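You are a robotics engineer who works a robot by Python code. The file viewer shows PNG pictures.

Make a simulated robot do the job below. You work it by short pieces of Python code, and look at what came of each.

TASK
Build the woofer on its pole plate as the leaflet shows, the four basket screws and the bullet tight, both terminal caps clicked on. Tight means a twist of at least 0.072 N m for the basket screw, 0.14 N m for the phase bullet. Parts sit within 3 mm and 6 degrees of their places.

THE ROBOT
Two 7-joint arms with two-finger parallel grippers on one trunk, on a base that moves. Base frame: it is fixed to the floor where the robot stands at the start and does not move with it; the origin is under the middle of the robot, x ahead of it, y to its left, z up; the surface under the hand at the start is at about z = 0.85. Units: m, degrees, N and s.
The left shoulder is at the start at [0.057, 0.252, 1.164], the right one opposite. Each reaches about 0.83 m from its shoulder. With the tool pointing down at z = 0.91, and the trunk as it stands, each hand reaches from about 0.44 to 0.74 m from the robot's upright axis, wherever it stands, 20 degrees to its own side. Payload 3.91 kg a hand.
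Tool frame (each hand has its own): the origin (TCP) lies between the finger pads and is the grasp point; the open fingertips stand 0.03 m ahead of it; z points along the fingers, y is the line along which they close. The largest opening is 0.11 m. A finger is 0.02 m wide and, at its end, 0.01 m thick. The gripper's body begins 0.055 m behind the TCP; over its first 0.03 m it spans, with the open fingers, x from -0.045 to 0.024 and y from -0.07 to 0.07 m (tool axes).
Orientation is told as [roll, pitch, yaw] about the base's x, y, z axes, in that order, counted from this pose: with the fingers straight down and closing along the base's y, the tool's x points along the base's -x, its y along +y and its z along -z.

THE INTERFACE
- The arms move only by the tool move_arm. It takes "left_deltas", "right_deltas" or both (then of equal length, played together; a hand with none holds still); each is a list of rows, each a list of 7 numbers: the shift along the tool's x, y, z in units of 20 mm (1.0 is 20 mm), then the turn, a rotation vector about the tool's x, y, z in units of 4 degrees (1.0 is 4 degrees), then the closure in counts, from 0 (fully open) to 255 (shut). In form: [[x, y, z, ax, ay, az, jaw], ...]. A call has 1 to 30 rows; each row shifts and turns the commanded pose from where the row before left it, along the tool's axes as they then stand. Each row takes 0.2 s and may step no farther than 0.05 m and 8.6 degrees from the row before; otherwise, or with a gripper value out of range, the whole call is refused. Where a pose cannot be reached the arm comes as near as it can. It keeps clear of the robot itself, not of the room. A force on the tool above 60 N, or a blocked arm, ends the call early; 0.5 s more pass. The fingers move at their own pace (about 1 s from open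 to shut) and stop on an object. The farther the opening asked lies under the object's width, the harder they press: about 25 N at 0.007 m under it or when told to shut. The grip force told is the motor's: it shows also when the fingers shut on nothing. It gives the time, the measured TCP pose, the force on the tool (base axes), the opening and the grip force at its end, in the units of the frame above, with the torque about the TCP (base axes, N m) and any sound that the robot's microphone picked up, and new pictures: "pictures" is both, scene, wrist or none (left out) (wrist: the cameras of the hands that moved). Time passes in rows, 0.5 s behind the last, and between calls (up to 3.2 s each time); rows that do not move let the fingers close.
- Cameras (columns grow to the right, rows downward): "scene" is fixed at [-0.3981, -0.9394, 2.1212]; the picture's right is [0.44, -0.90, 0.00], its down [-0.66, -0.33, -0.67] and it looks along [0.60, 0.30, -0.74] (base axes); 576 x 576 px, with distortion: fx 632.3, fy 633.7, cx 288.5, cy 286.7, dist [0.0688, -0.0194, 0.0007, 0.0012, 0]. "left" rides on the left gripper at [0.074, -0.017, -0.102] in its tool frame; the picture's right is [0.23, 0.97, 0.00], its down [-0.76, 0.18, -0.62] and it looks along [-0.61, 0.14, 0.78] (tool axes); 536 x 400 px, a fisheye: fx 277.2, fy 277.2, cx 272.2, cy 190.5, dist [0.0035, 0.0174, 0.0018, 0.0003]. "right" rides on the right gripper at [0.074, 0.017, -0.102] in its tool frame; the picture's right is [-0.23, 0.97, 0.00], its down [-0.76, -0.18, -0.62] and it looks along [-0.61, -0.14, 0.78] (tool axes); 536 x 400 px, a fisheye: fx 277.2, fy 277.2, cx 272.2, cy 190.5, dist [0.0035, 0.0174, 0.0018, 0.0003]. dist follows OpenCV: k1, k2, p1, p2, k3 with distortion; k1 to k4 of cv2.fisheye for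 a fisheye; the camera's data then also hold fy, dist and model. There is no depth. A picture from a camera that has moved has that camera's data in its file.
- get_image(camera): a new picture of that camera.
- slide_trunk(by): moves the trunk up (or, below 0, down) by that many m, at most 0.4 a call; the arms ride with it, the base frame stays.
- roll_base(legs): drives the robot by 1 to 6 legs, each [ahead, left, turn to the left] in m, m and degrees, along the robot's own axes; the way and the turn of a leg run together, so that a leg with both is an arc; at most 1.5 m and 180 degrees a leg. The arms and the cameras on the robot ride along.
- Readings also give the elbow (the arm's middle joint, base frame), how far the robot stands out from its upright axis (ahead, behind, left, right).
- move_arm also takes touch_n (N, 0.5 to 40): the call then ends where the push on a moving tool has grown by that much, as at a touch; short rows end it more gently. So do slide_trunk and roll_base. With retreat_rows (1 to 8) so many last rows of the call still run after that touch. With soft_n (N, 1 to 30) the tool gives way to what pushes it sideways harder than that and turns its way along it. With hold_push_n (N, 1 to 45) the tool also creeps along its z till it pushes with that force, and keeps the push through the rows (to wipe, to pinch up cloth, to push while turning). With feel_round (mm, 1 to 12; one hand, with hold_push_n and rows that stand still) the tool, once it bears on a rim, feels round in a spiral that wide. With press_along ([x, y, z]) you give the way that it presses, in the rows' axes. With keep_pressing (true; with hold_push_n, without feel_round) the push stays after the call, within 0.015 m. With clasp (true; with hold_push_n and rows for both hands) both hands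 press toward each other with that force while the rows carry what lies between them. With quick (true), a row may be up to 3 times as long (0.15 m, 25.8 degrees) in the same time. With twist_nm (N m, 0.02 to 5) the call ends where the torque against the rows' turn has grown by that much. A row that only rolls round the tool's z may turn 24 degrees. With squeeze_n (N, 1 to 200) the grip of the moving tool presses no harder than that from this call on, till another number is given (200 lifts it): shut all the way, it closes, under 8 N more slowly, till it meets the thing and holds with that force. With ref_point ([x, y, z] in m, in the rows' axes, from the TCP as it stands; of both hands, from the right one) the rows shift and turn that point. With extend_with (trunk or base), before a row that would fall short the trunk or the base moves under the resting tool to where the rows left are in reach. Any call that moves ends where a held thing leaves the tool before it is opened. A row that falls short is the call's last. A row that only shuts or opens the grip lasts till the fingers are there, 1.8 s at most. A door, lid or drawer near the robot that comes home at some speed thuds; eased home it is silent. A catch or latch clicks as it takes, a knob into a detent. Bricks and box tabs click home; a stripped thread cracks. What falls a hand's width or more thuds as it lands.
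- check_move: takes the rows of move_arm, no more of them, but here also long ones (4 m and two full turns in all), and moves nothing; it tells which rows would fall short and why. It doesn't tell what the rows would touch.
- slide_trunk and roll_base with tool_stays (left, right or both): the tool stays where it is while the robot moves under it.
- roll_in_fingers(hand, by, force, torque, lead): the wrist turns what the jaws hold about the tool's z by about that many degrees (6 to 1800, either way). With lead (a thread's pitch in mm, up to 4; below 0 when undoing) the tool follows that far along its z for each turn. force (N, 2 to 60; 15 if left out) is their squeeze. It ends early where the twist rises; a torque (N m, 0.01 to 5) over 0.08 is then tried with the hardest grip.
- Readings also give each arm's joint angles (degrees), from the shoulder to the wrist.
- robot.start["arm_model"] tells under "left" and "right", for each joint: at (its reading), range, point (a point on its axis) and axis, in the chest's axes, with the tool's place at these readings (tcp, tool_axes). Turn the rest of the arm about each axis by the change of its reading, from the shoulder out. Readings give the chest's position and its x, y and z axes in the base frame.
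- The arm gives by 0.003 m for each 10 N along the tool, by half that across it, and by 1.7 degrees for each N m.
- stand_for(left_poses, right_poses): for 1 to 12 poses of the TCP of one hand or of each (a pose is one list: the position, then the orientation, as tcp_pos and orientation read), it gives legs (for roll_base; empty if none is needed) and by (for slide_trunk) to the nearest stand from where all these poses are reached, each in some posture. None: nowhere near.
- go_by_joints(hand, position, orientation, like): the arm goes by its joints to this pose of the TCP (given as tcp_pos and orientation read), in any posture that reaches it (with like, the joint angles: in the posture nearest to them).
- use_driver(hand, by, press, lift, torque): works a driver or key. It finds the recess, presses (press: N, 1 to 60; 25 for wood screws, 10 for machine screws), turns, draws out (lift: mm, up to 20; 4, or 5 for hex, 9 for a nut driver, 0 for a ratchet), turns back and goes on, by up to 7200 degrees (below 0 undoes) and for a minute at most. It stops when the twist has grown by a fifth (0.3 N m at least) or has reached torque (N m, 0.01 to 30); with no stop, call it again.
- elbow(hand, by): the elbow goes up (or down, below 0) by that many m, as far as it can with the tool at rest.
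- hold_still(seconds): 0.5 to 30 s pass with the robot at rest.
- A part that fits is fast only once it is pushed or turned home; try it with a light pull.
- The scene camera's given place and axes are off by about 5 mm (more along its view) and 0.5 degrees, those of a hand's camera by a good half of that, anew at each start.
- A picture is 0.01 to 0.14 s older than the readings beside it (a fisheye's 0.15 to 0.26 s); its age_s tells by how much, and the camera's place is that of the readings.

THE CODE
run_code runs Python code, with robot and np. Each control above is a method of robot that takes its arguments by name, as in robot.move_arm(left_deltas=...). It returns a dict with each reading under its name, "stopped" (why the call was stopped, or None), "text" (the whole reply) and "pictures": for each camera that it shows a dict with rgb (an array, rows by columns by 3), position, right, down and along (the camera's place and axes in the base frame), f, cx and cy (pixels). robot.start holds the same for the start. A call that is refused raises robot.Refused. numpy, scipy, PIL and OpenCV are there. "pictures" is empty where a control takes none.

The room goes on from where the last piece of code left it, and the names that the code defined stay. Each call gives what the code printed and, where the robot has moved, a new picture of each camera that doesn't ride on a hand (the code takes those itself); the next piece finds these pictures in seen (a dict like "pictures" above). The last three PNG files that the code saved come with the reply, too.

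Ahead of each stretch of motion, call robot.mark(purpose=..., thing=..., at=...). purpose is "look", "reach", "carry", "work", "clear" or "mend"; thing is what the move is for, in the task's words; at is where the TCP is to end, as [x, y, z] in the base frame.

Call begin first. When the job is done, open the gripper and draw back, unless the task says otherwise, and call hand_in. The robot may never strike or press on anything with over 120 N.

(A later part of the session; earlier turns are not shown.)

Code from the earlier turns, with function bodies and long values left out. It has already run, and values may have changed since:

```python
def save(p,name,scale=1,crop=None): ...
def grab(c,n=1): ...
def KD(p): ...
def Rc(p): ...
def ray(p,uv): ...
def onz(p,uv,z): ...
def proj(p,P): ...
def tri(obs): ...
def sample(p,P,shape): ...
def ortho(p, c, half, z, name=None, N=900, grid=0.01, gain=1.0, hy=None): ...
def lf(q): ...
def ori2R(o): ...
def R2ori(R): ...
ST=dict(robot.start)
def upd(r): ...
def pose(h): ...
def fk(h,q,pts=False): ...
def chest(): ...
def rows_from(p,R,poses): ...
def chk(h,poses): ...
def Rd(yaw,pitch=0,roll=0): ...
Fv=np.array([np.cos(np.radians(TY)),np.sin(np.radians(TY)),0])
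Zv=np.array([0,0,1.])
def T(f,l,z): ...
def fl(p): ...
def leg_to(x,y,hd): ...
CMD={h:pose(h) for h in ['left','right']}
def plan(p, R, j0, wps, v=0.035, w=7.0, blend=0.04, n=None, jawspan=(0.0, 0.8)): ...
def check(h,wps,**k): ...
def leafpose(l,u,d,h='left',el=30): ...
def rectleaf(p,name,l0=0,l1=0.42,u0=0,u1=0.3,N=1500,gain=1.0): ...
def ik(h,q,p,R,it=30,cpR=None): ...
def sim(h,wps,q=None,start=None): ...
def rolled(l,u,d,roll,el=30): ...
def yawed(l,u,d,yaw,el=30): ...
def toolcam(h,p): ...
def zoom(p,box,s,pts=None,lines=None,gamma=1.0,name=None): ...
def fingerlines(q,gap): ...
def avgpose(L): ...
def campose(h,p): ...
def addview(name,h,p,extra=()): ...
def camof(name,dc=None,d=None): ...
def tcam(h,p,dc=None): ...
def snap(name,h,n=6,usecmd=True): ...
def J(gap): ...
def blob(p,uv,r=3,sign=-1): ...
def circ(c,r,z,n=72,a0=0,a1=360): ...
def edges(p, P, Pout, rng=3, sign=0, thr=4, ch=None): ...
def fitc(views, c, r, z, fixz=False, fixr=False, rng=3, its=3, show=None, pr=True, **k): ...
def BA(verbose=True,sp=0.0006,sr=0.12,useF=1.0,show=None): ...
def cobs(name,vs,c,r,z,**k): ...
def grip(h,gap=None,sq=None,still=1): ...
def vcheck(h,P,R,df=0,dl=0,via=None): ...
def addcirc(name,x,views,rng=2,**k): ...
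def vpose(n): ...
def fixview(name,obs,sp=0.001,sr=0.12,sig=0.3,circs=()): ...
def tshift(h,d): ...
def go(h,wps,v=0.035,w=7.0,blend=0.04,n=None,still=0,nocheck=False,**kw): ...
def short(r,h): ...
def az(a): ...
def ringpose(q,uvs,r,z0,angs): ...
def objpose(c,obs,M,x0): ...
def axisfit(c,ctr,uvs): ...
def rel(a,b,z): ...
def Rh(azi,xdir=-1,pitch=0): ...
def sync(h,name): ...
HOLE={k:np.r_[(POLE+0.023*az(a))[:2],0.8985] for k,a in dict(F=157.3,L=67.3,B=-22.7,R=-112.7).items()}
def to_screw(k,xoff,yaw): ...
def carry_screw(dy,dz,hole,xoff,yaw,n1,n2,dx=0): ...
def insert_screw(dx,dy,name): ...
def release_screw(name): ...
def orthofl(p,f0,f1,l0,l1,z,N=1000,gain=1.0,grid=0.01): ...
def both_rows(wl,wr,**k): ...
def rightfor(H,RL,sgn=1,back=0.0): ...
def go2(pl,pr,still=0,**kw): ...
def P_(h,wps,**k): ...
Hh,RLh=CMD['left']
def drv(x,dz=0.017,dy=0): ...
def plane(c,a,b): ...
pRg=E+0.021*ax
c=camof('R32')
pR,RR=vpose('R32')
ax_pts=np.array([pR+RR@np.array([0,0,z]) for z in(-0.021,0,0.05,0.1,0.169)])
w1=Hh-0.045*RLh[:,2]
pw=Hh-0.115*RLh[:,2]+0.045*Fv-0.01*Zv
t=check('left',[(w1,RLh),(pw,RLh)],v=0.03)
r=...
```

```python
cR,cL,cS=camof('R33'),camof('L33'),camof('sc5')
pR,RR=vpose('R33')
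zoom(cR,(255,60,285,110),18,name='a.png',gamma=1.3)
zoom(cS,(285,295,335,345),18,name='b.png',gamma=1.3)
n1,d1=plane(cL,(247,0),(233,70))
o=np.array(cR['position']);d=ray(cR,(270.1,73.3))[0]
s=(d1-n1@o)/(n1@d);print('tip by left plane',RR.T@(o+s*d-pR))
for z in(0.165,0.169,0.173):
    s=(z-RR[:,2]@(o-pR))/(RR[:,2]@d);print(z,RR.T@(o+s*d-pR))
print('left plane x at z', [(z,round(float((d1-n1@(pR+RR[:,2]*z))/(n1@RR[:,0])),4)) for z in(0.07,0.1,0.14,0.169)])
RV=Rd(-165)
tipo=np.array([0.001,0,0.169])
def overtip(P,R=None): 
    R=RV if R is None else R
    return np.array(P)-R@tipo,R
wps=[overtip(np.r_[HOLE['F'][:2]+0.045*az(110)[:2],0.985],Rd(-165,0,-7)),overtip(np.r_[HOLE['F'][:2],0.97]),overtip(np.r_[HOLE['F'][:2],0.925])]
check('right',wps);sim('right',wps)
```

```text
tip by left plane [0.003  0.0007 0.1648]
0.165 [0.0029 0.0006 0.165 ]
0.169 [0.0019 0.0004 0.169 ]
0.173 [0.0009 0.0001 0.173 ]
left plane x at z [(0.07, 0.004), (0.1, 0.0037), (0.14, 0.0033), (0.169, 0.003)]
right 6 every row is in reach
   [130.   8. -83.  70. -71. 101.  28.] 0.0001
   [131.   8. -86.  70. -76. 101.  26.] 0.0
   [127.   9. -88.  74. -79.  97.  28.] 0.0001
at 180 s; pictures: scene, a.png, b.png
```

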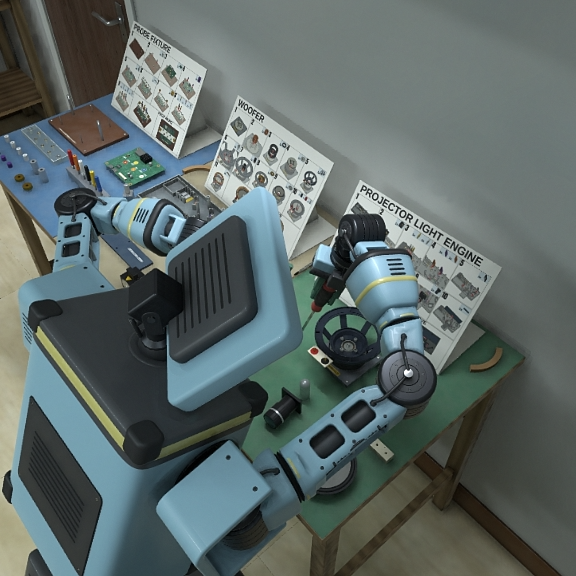

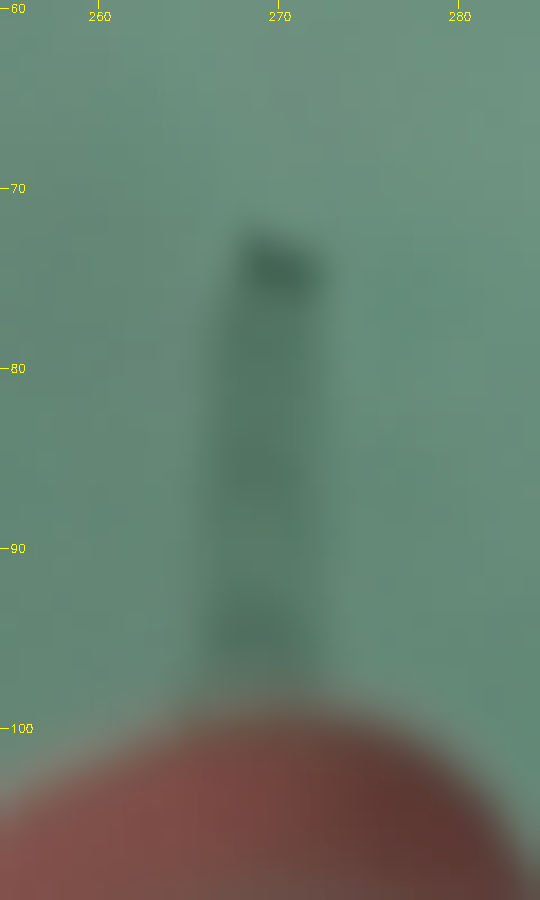

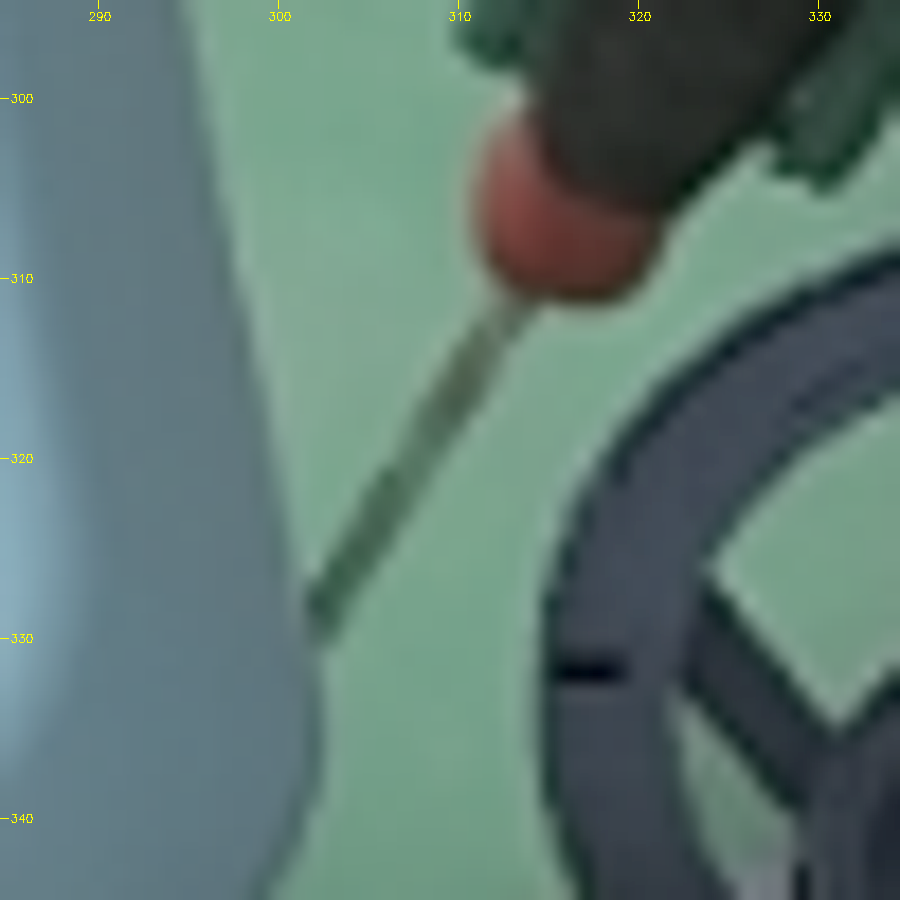

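```python
tipo=np.array([0.002,0.0004,0.168])
wps=[overtip(np.r_[HOLE['F'][:2]+0.045*az(110)[:2],0.985],Rd(-165,0,-7)),overtip(np.r_[HOLE['F'][:2],0.968]),overtip(np.r_[HOLE['F'][:2],0.925])]
robot.mark(purpose='carry',thing='screwdriver',at=[float(x) for x in wps[-1][0]])
r=go('right',wps,v=0.025,blend=0.02,still=2)
snap('R34','right');snap('L34','left');snap('sc6','scene')
cR,cL,cS=camof('R34'),camof('L34'),camof('sc6')
pR,RR=vpose('R34');tip=pR+RR@tipo
heads=[HOLE[k]+[0,0,0.008] for k in'FLBR']
zoom(cR,(235,30,315,110),11,pts=proj(cR,[tip]+heads),name='a.png',gamma=1.3)
zoom(cS,(320,310,370,360),18,pts=proj(cS,[tip]+heads),name='b.png',gamma=1.3)
save(cL,'c.png',2)
```

```text
t=181.5 right pos=[0.4584, -0.6556, 1.091] ori=[0.2, -0.2, -165.0] F=[0.2, -0.1, -1.3] T=[0.01, 0.0, 0.02] gap=0.0286 grip=25.0 q=[126.7, 9.2, -88.1, 74.2, -79.0, 97.4, 27.9] ['right_mean force: [0.21, 0.16, -0.6]'] 
   err mm [ 0.7  1.4 -2. ] deg [-0.24  0.14  0.  ]
at 182 s; pictures: scene, a.png, b.png, c.png
```

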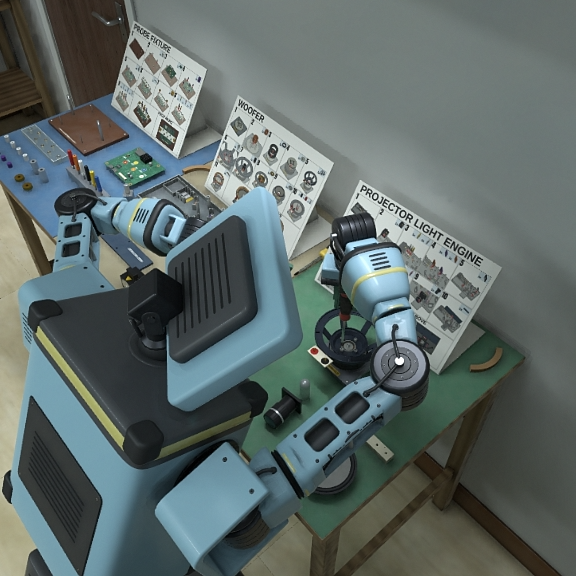

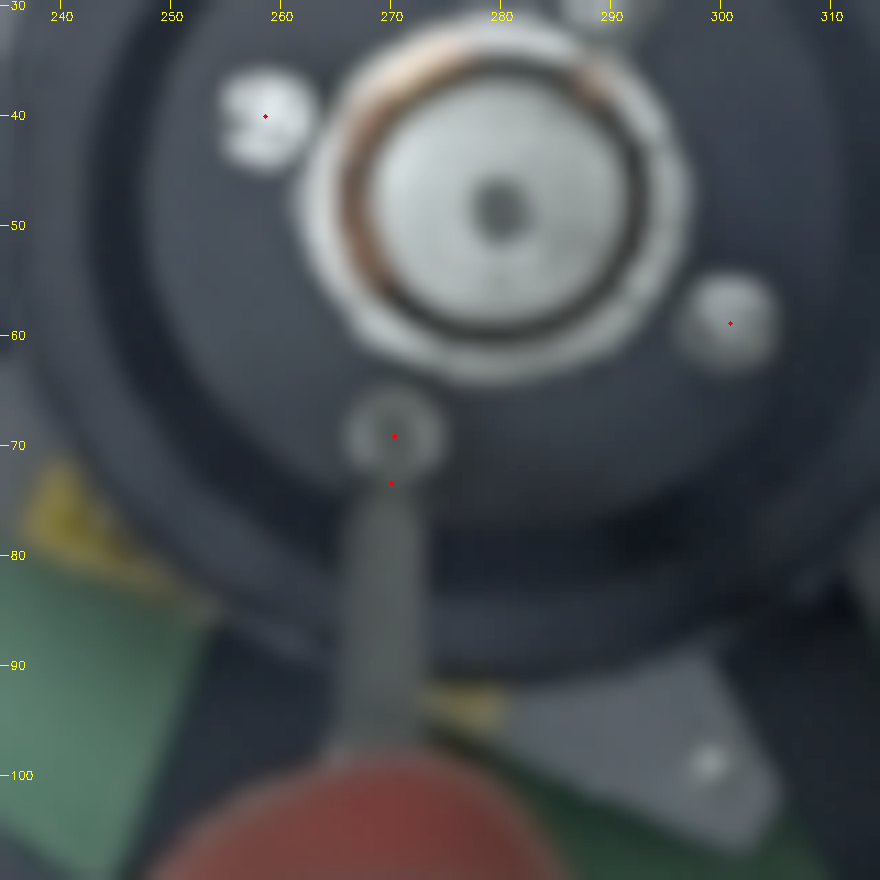

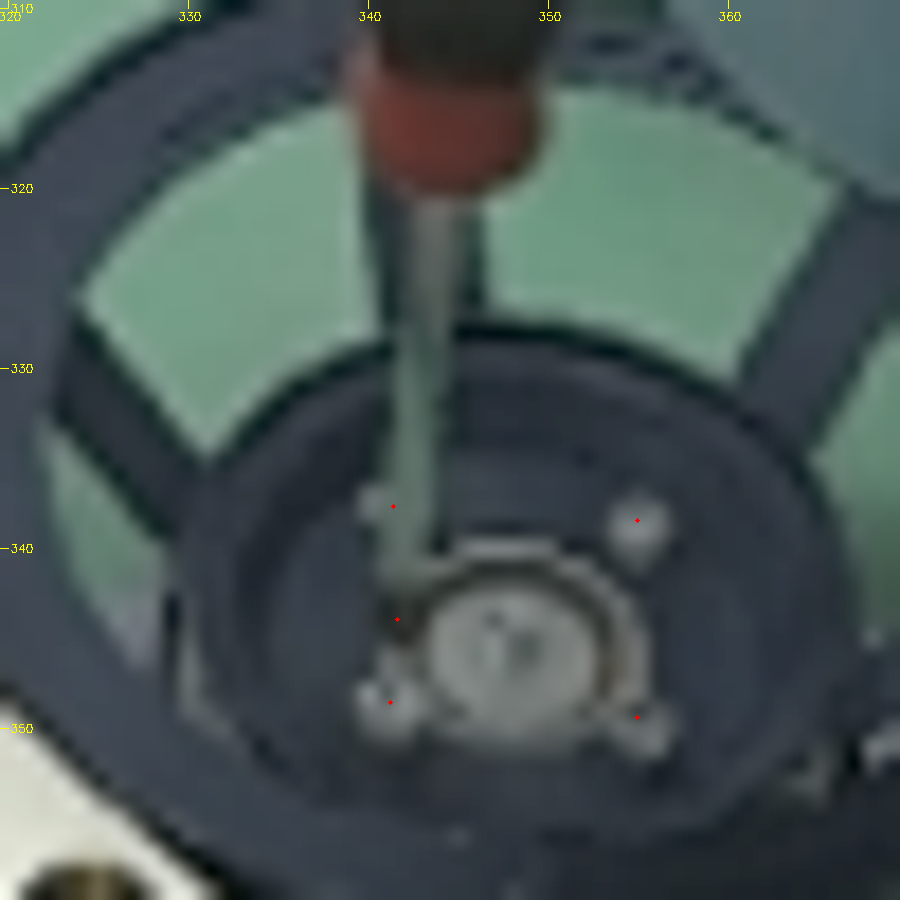

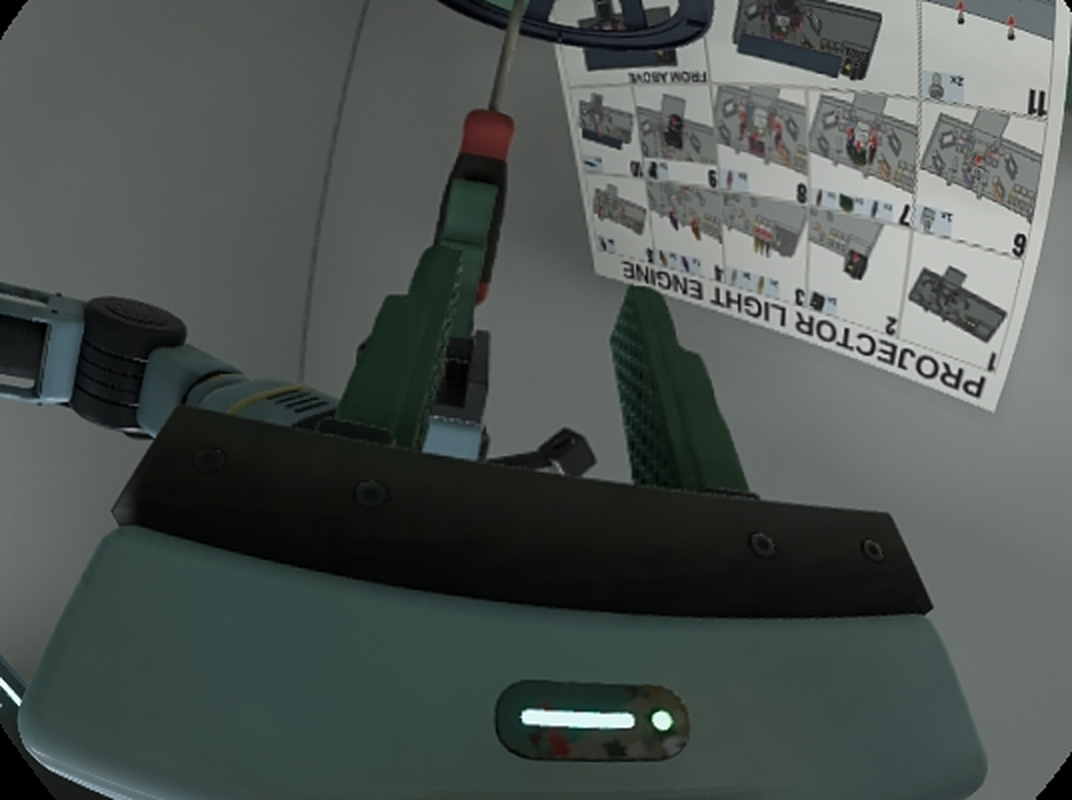

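```python
X,res=tri([(cR,(270.1,73.3)),(cS,(341.7,344.8))]);print(X,res,RR.T@(X-pR))
tipo=np.array([0.0016,0.0004,0.170])
p1,R1_=overtip(np.r_[HOLE['F'][:2],0.9065+0.0065])
robot.mark(purpose='reach',thing='basket screw',at=[float(x) for x in p1])
r=go('right',[(p1,R1_)],v=0.01,still=2)
snap('R35','right');snap('sc7','scene')
cR,cS=camof('R35'),camof('sc7')
pR,RR=vpose('R35');tip=pR+RR@tipo;print(tip)
zoom(cR,(245,45,295,95),18,pts=proj(cR,[tip]+heads),name='a.png',gamma=1.3)
zoom(cS,(330,330,360,360),28,pts=proj(cS,[tip]+heads),name='b.png',gamma=1.3);
```

```text
[ 0.4593 -0.657   0.9217] [array([ 0.3, -0.1]), array([-0.1, -0. ])] [0.0015 0.0006 0.1706]
t=182.6 right pos=[0.4583, -0.6554, 1.0832] ori=[0.2, -0.2, -164.9] F=[0.8, 0.0, -0.7] T=[0.02, -0.01, 0.04] gap=0.0286 grip=25.2 q=[126.5, 9.4, -89.7, 74.8, -78.6, 95.7, 28.0] ['right_mean force: [-0.48, 0.18, -0.48]'] 
   err mm [0.2 1.5 0.2] deg [-0.25  0.14  0.1 ]
[ 0.4596 -0.6566  0.913 ]
at 183 s; pictures: scene, a.png, b.png
```

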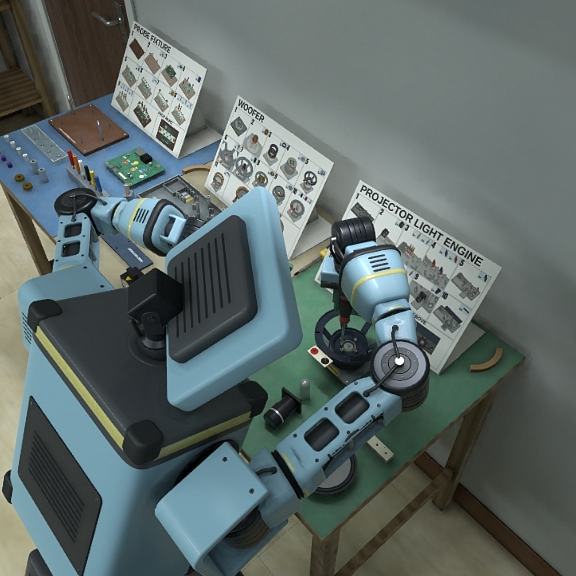

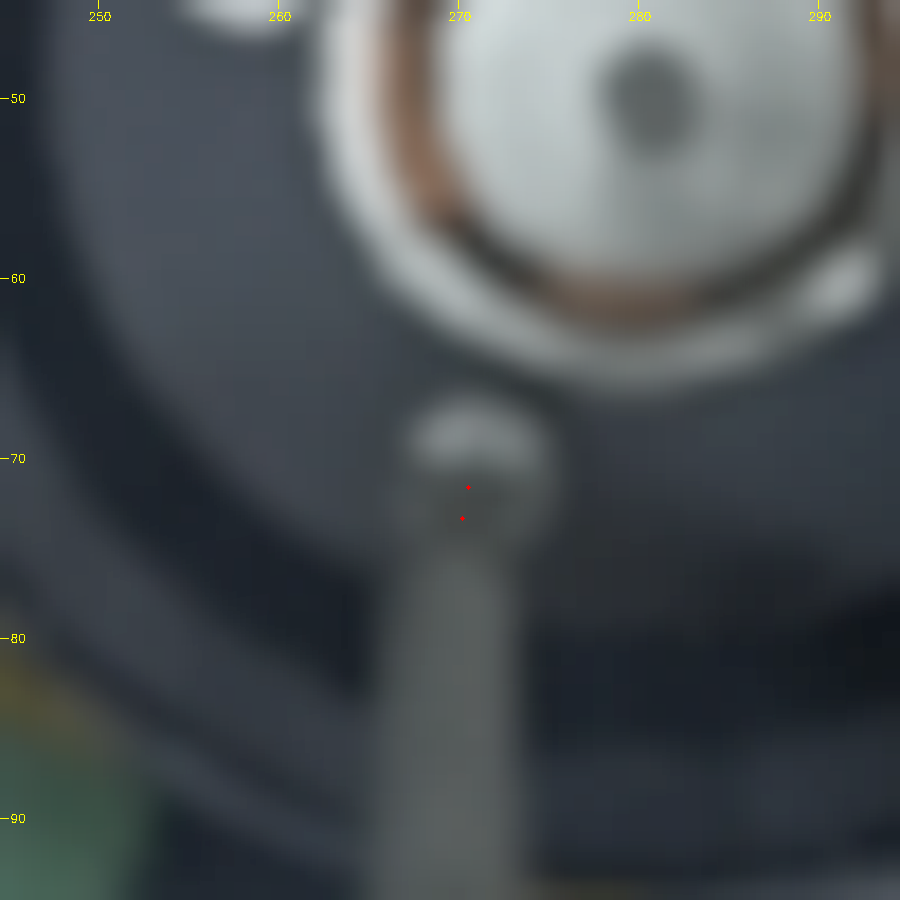

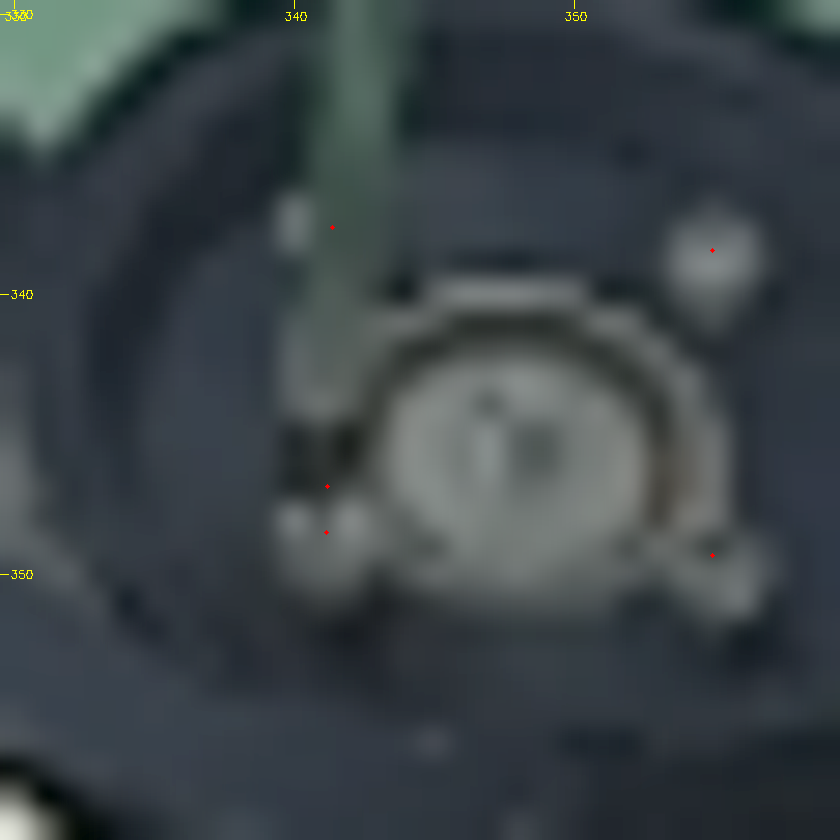

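```python
robot.mark(purpose='work',thing='basket screw',at=[float(x) for x in p1-[0,0,0.01]])
r=upd(robot.use_driver(hand='right',by=3600,press=10,lift=4,torque=0.12))
print(r['text'])
CMD['right']=pose('right')
snap('R36','right',usecmd=False);snap('sc8','scene')
save(camof('R36'),'a.png',2)
zoom(camof('sc8'),(300,300,390,390),10,pts=proj(cS,heads),name='b.png',gamma=1.3);
```

```text
t: 244.1
left_tcp_pos: [0.4434, -0.4932, 1.1077]
left_orientation: [0.1, -67.9, -75.0]
left_force: [-1.0, 1.1, -0.1]
left_ft_torque: [-0.05, 0.01, 0.01]
left_finger_gap: 0.0449
left_grip_force: 0.0
left_joint angles: [100.7, 66.5, -72.4, 136.6, -118.9, 34.2, -148.4]
left_elbow: [0.3797, -0.0193, 1.1402]
right_tcp_pos: [0.4589, -0.6555, 1.0793]
right_orientation: [0.1, 0.1, 70.0]
right_force: [0.0, 0.6, -1.9]
right_ft_torque: [-0.01, 0.0, -0.04]
right_finger_gap: 0.0286
right_grip_force: 24.9
right_joint angles: [120.1, 9.0, -80.9, 74.8, -86.5, 101.4, 153.8]
right_elbow: [0.2239, -0.8416, 1.206]
trunk travel left (down, up): [-0.426, 0.088]
robot x, y, heading: [-0.0292, -0.4383, -23.0]
stands out: [0.59, 0.28, 0.613, 0.345]
chest position: [0.0063, -0.4534, 1.174]
chest axes: [[0.8423, -0.3562, -0.4045], [0.3896, 0.921, 0.0002], [0.3724, -0.1578, 0.9146]]
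turned: 958.0
at 244 s; pictures: scene, a.png, b.png
```

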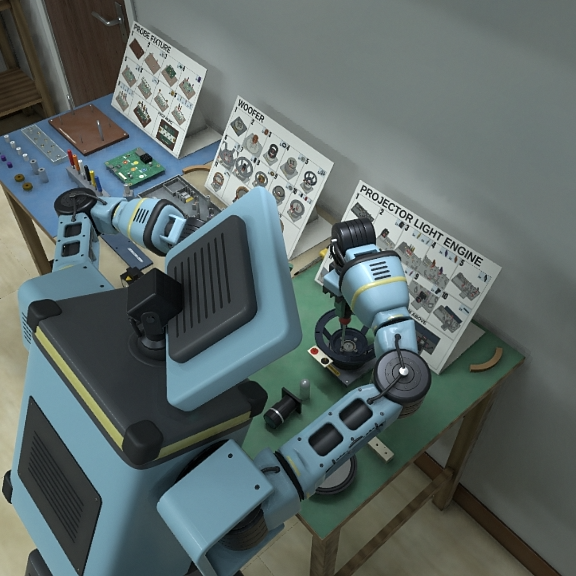

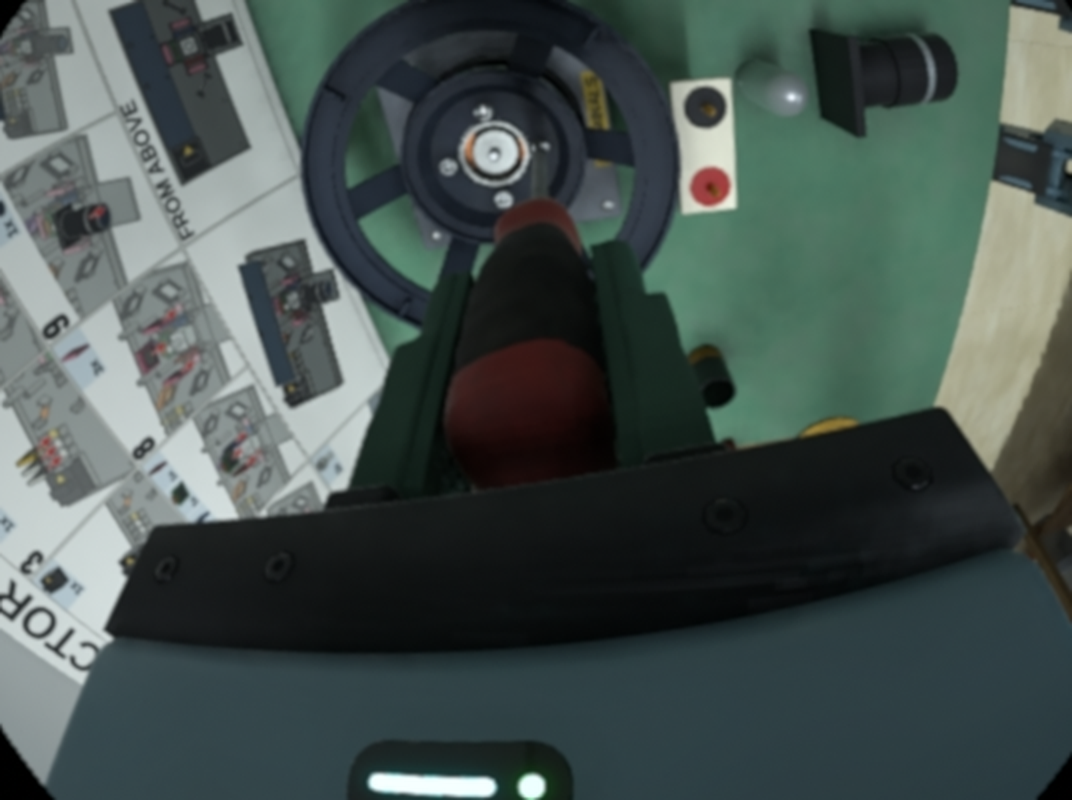

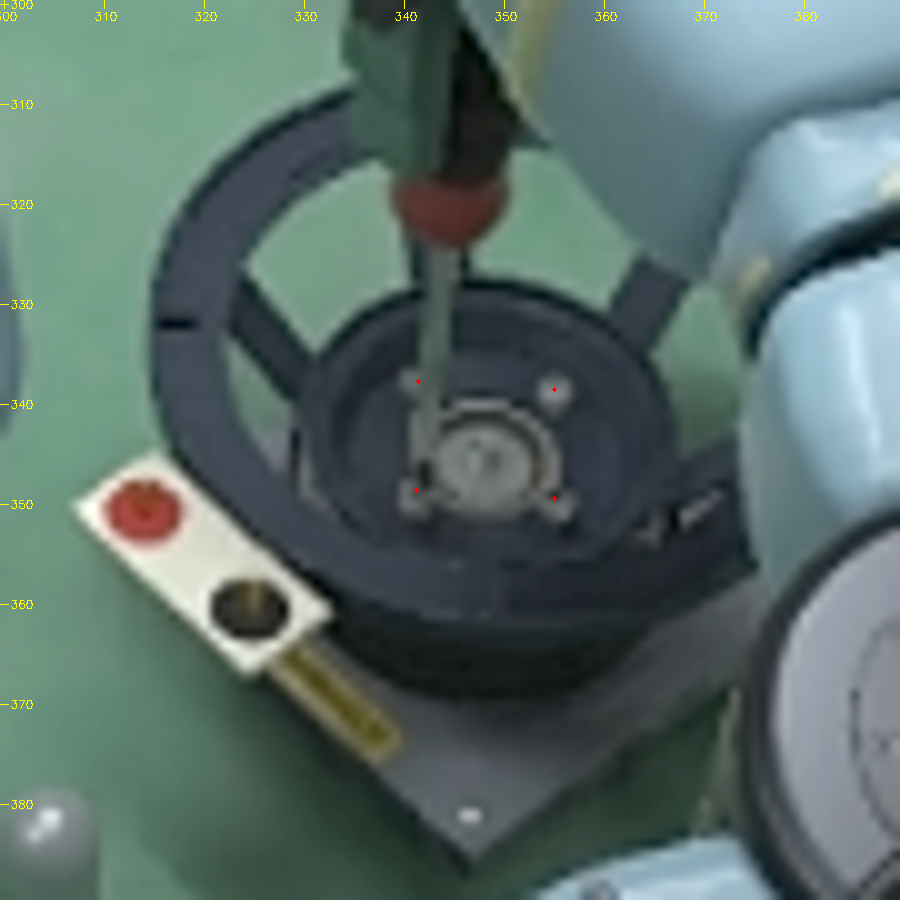

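```python
r=upd(robot.use_driver(hand='right',by=3600,press=10,lift=4,torque=0.12))
short(r,'right');print({k:v for k,v in r.items() if not k.startswith(('left','right','chest','pictures','text'))})
CMD['right']=pose('right')
snap('R37','right',usecmd=False);snap('sc9','scene')
zoom(camof('R37'),(220,30,320,130),9,name='a.png',gamma=1.4)
zoom(camof('sc9'),(325,325,365,365),22,pts=proj(cS,heads),name='b.png',gamma=1.3);
```

```text
t=287.6 right pos=[0.4572, -0.6554, 1.0723] ori=[0.5, -0.8, -39.4] F=[-0.5, -0.5, 0.0] T=[-0.03, -0.01, 0.01] gap=0.0286 grip=24.9 q=[118.6, 9.6, -79.3, 76.8, -88.9, 101.6, -96.0] ['turned: 849.0', 'stopped: the twist has grown'] STOP the twist has grown
{'stopped': 'the twist has grown', 't': 287.6, 'trunk travel left (down, up)': [-0.425, 0.089], 'robot x, y, heading': [-0.0292, -0.4384, -23.0], 'stands out': [0.579, 0.28, 0.613, 0.349], 'turned': 849.0}
at 288 s; pictures: scene, a.png, b.png
```

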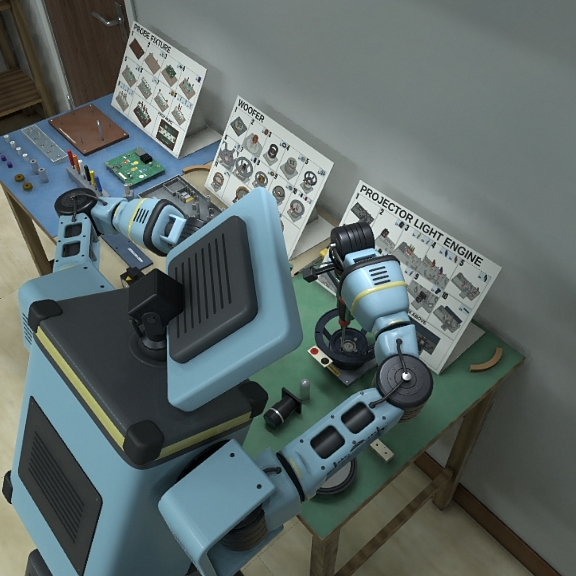

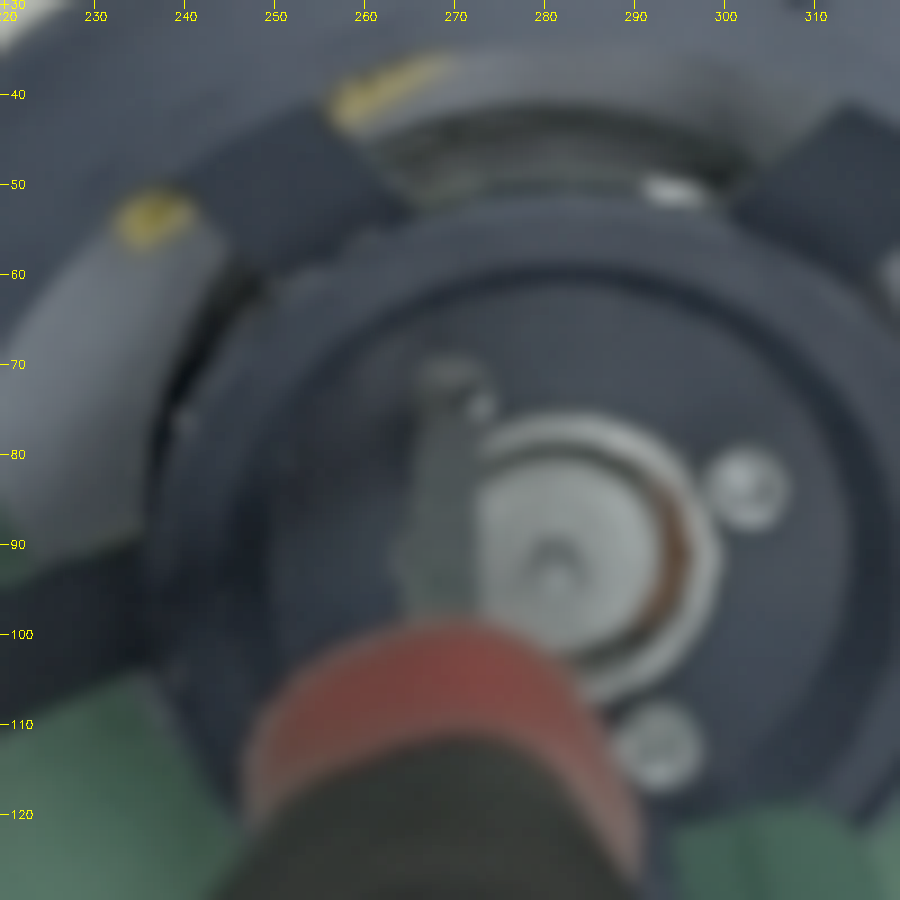

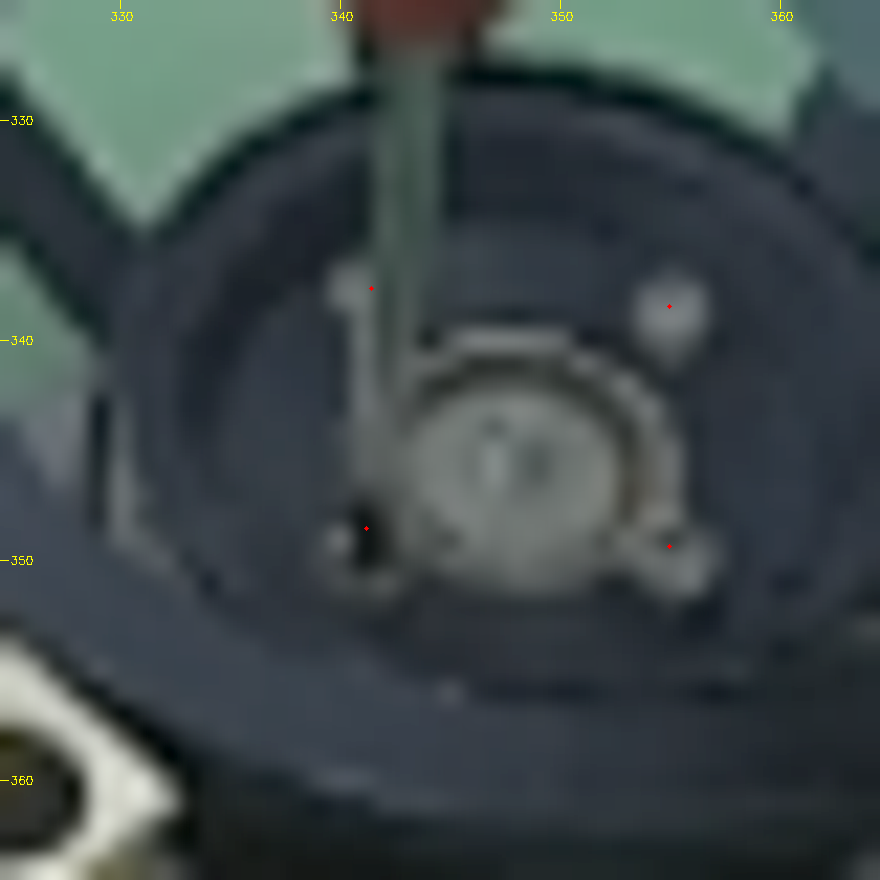

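```python
def toscrew(k,yaw=None,z=0.913):
    p,R=CMD['right'];tip=p+R@tipo
    yaw=R2ori(R)[2] if yaw is None else yaw
    Rn=Rd(yaw)
    up=(p+[0,0,0.917-tip[2]],R)
    wps=[up,overtip(np.r_[HOLE[k][:2],0.918],Rn),overtip(np.r_[HOLE[k][:2],z],Rn)]
    robot.mark(purpose='reach',thing='basket screw',at=[float(x) for x in wps[-1][0]])
    return go('right',wps,v=0.012,blend=0.005,still=2)
nv=[38]
def lookscrew(k):
    n=nv[0];nv[0]+=1
    snap('R%d'%n,'right');snap('scx%d'%n,'scene')
    cR,cS=camof('R%d'%n),camof('scx%d'%n)
    pR,RR=vpose('R%d'%n);tip=pR+RR@tipo;print('tip',tip,'head',HOLE[k])
    zoom(cR,(235,40,305,110),13,pts=proj(cR,[tip]+heads),name='a.png',gamma=1.4)
    zoom(cS,(330,328,364,360),26,pts=proj(cS,[tip]+heads),name='b.png',gamma=1.3)
toscrew('B');lookscrew('B')
```

```text
t=289.6 right pos=[0.5052, -0.6766, 1.0825] ori=[0.1, 0.3, -39.5] F=[-0.3, -0.2, -0.5] T=[0.01, 0.02, -0.01] gap=0.0286 grip=24.8 q=[121.8, 3.7, -83.0, 58.1, -87.0, 100.5, -108.3] ['right_mean force: [-0.36, -0.07, -0.64]'] 
   err mm [ 2.1 -0.6 -0.5] deg [ 0.27  0.17 -0.1 ]
tip [ 0.5029 -0.6753  0.9129] head [ 0.5022 -0.6746  0.8985]
at 290 s; pictures: scene, a.png, b.png
```

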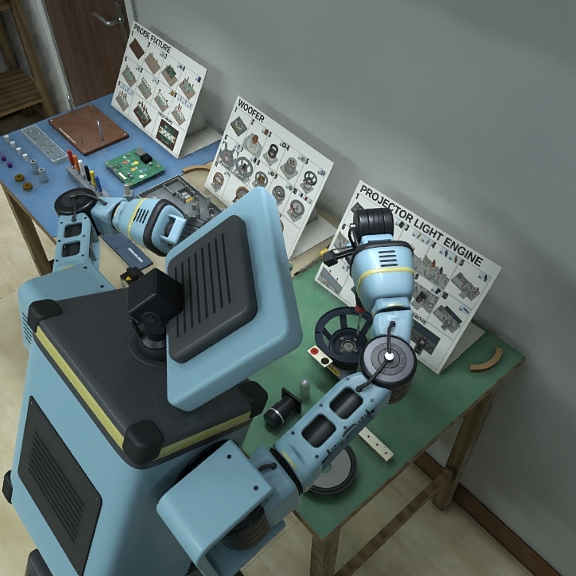

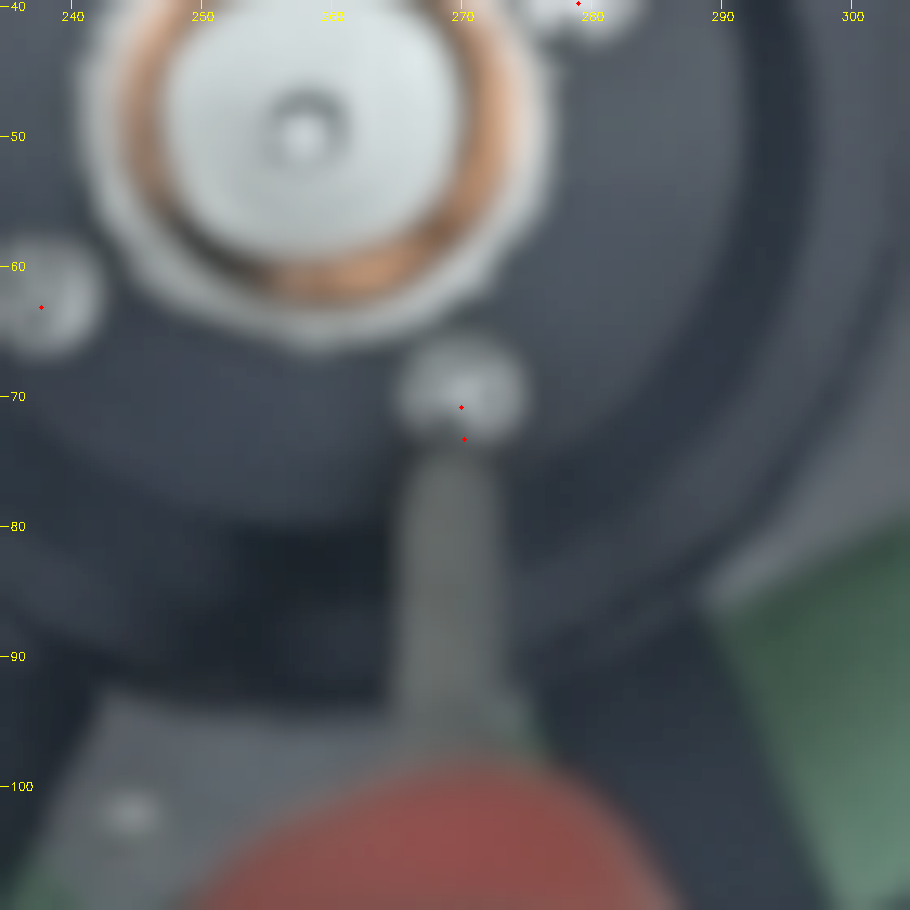

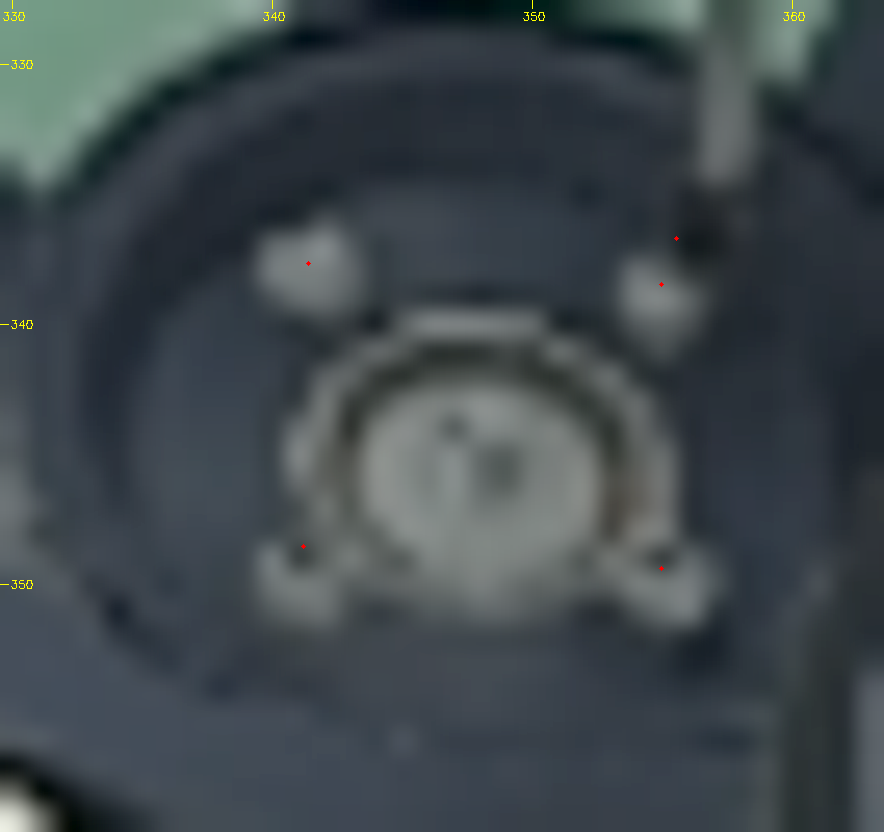

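```python
p,R=tshift('right',[0.0024,0.0003,0])
r=go('right',[(p,R)],n=1,still=1)
lookscrew('B')
def drive(k):
    robot.mark(purpose='work',thing='basket screw',at=[float(x) for x in np.r_[HOLE[k][:2],1.072]])
    r=upd(robot.use_driver(hand='right',by=3600,press=10,lift=4,torque=0.12))
    short(r,'right');CMD['right']=pose('right');p,R=CMD['right'];print('tip',p+R@tipo,HOLE[k]);return r
```

```text
t=290.1 right pos=[0.5036, -0.6765, 1.0814] ori=[0.0, 0.3, -39.5] F=[0.0, -0.3, -1.0] T=[0.0, 0.01, -0.03] gap=0.0286 grip=24.6 q=[121.8, 3.9, -82.9, 59.0, -87.0, 100.5, -107.6]  
   err mm [ 2.1 -2.3 -1.6] deg [ 0.19  0.23 -0.1 ]
tip [ 0.5011 -0.6744  0.9122] head [ 0.5022 -0.6746  0.8985]
at 290 s; pictures: scene, a.png, b.png
```

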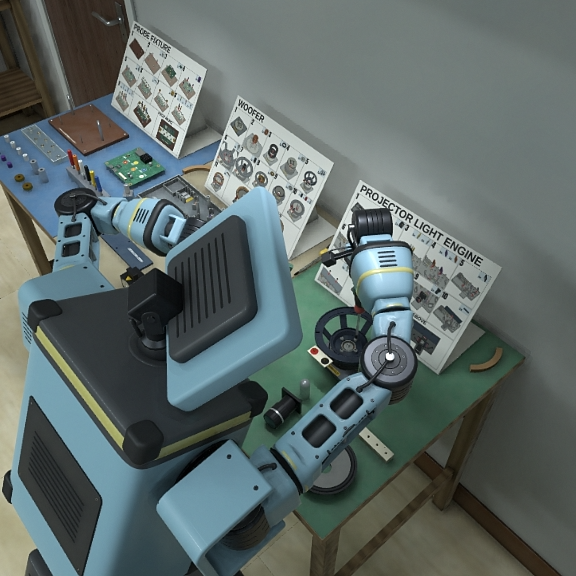

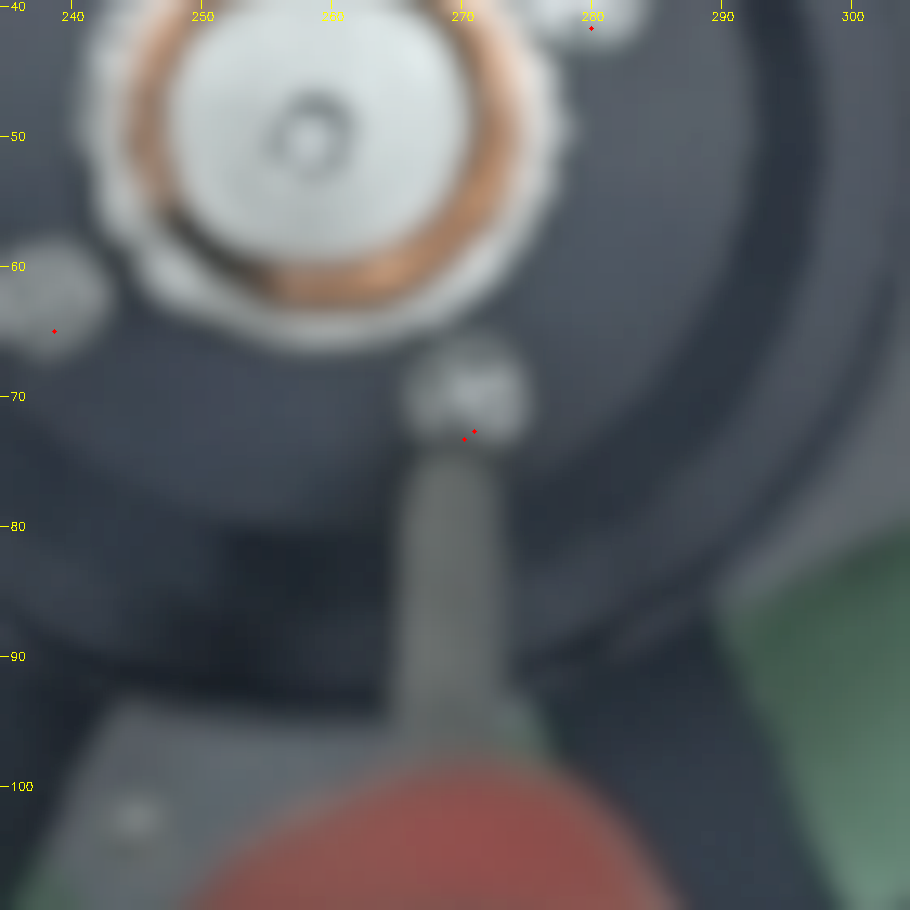

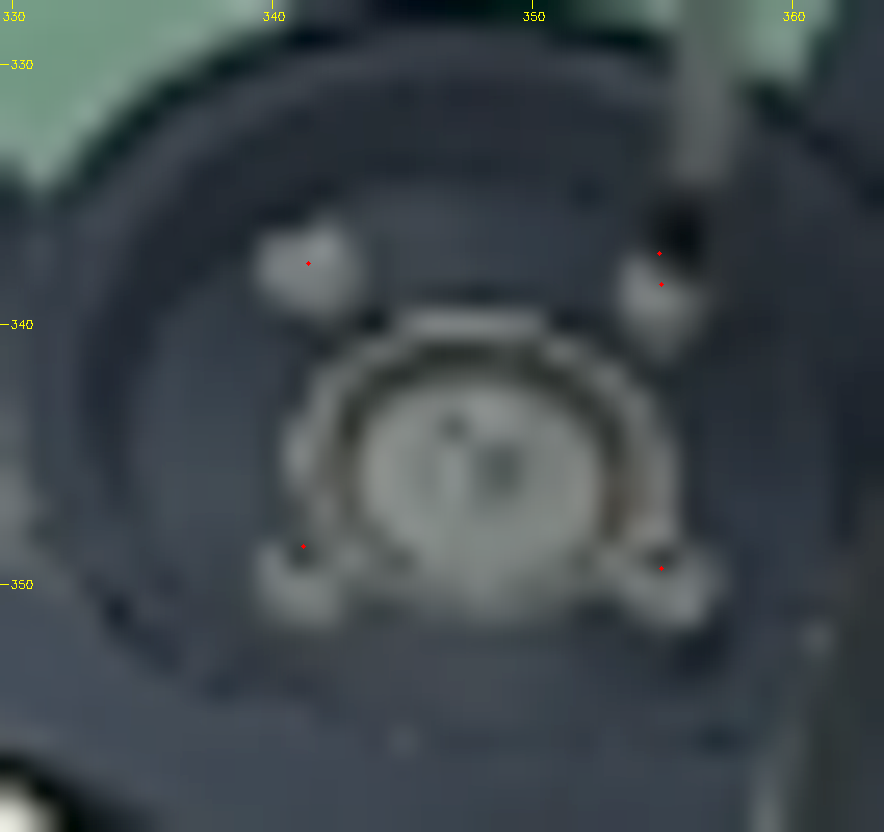

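```python
lookscrew('B')
```

```text
tip [ 0.5011 -0.6744  0.9122] head [ 0.5022 -0.6746  0.8985]
at 290 s; pictures: a.png, b.png
```

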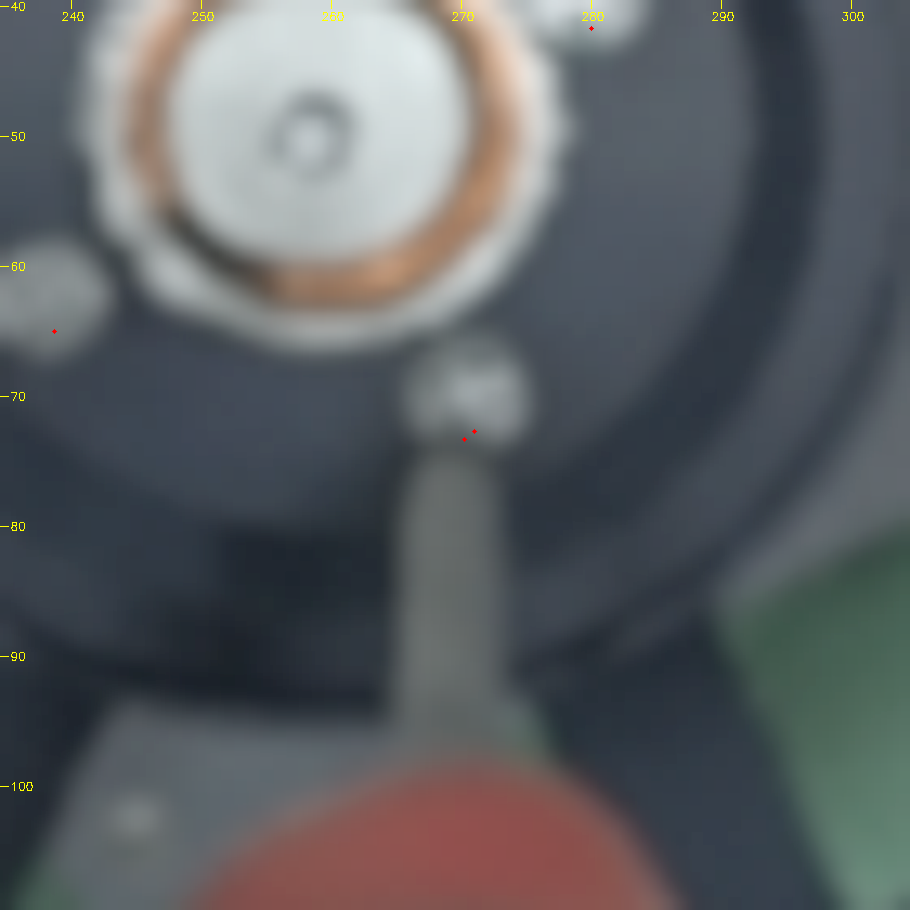

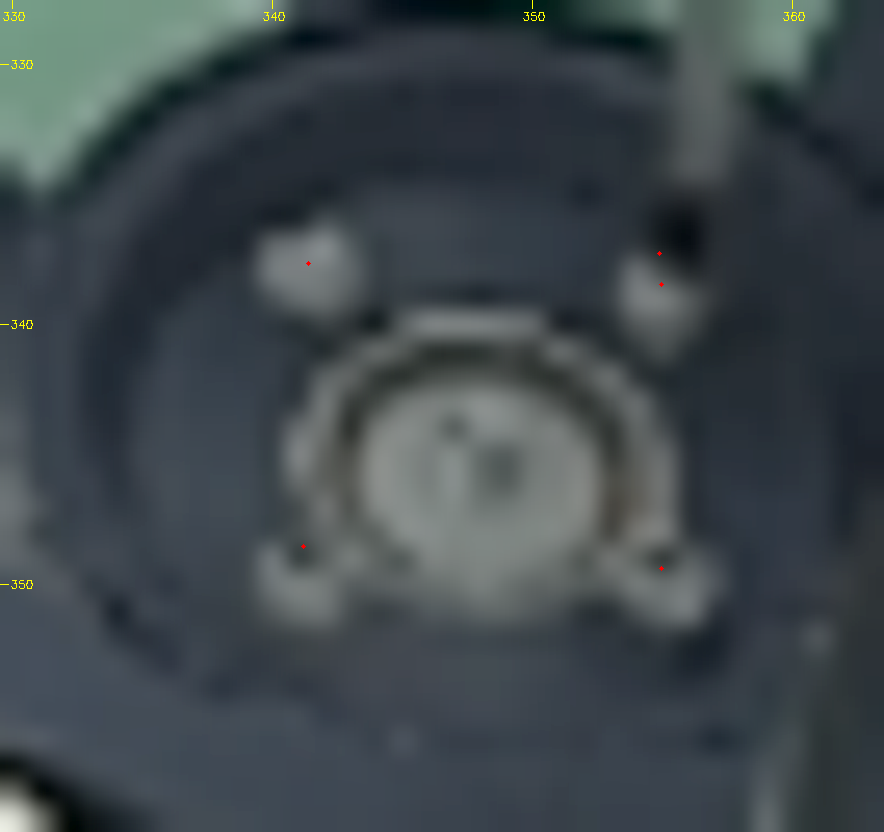

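```python
r=drive('B')
if not r['stopped'] and r['turned']>700 and 'amiss' not in r['text']:
    r=drive('B')
snap('Rb1','right',usecmd=False);snap('scb1','scene')
zoom(camof('Rb1'),(220,30,320,130),9,name='a.png',gamma=1.4)
zoom(camof('scb1'),(330,328,364,360),26,pts=proj(cS,heads),name='b.png',gamma=1.3);
```

```text
t=349.6 right pos=[0.5012, -0.6745, 1.0802] ori=[0.3, -0.4, 85.5] F=[-0.5, 0.4, -1.2] T=[0.0, 0.04, -0.03] gap=0.0286 grip=24.8 q=[121.2, 4.0, -82.1, 59.3, -87.5, 100.7, 127.6] ['turned: 605.0'] 
tip [ 0.4999 -0.6748  0.9102] [ 0.5022 -0.6746  0.8985]
at 350 s; pictures: scene, a.png, b.png
```

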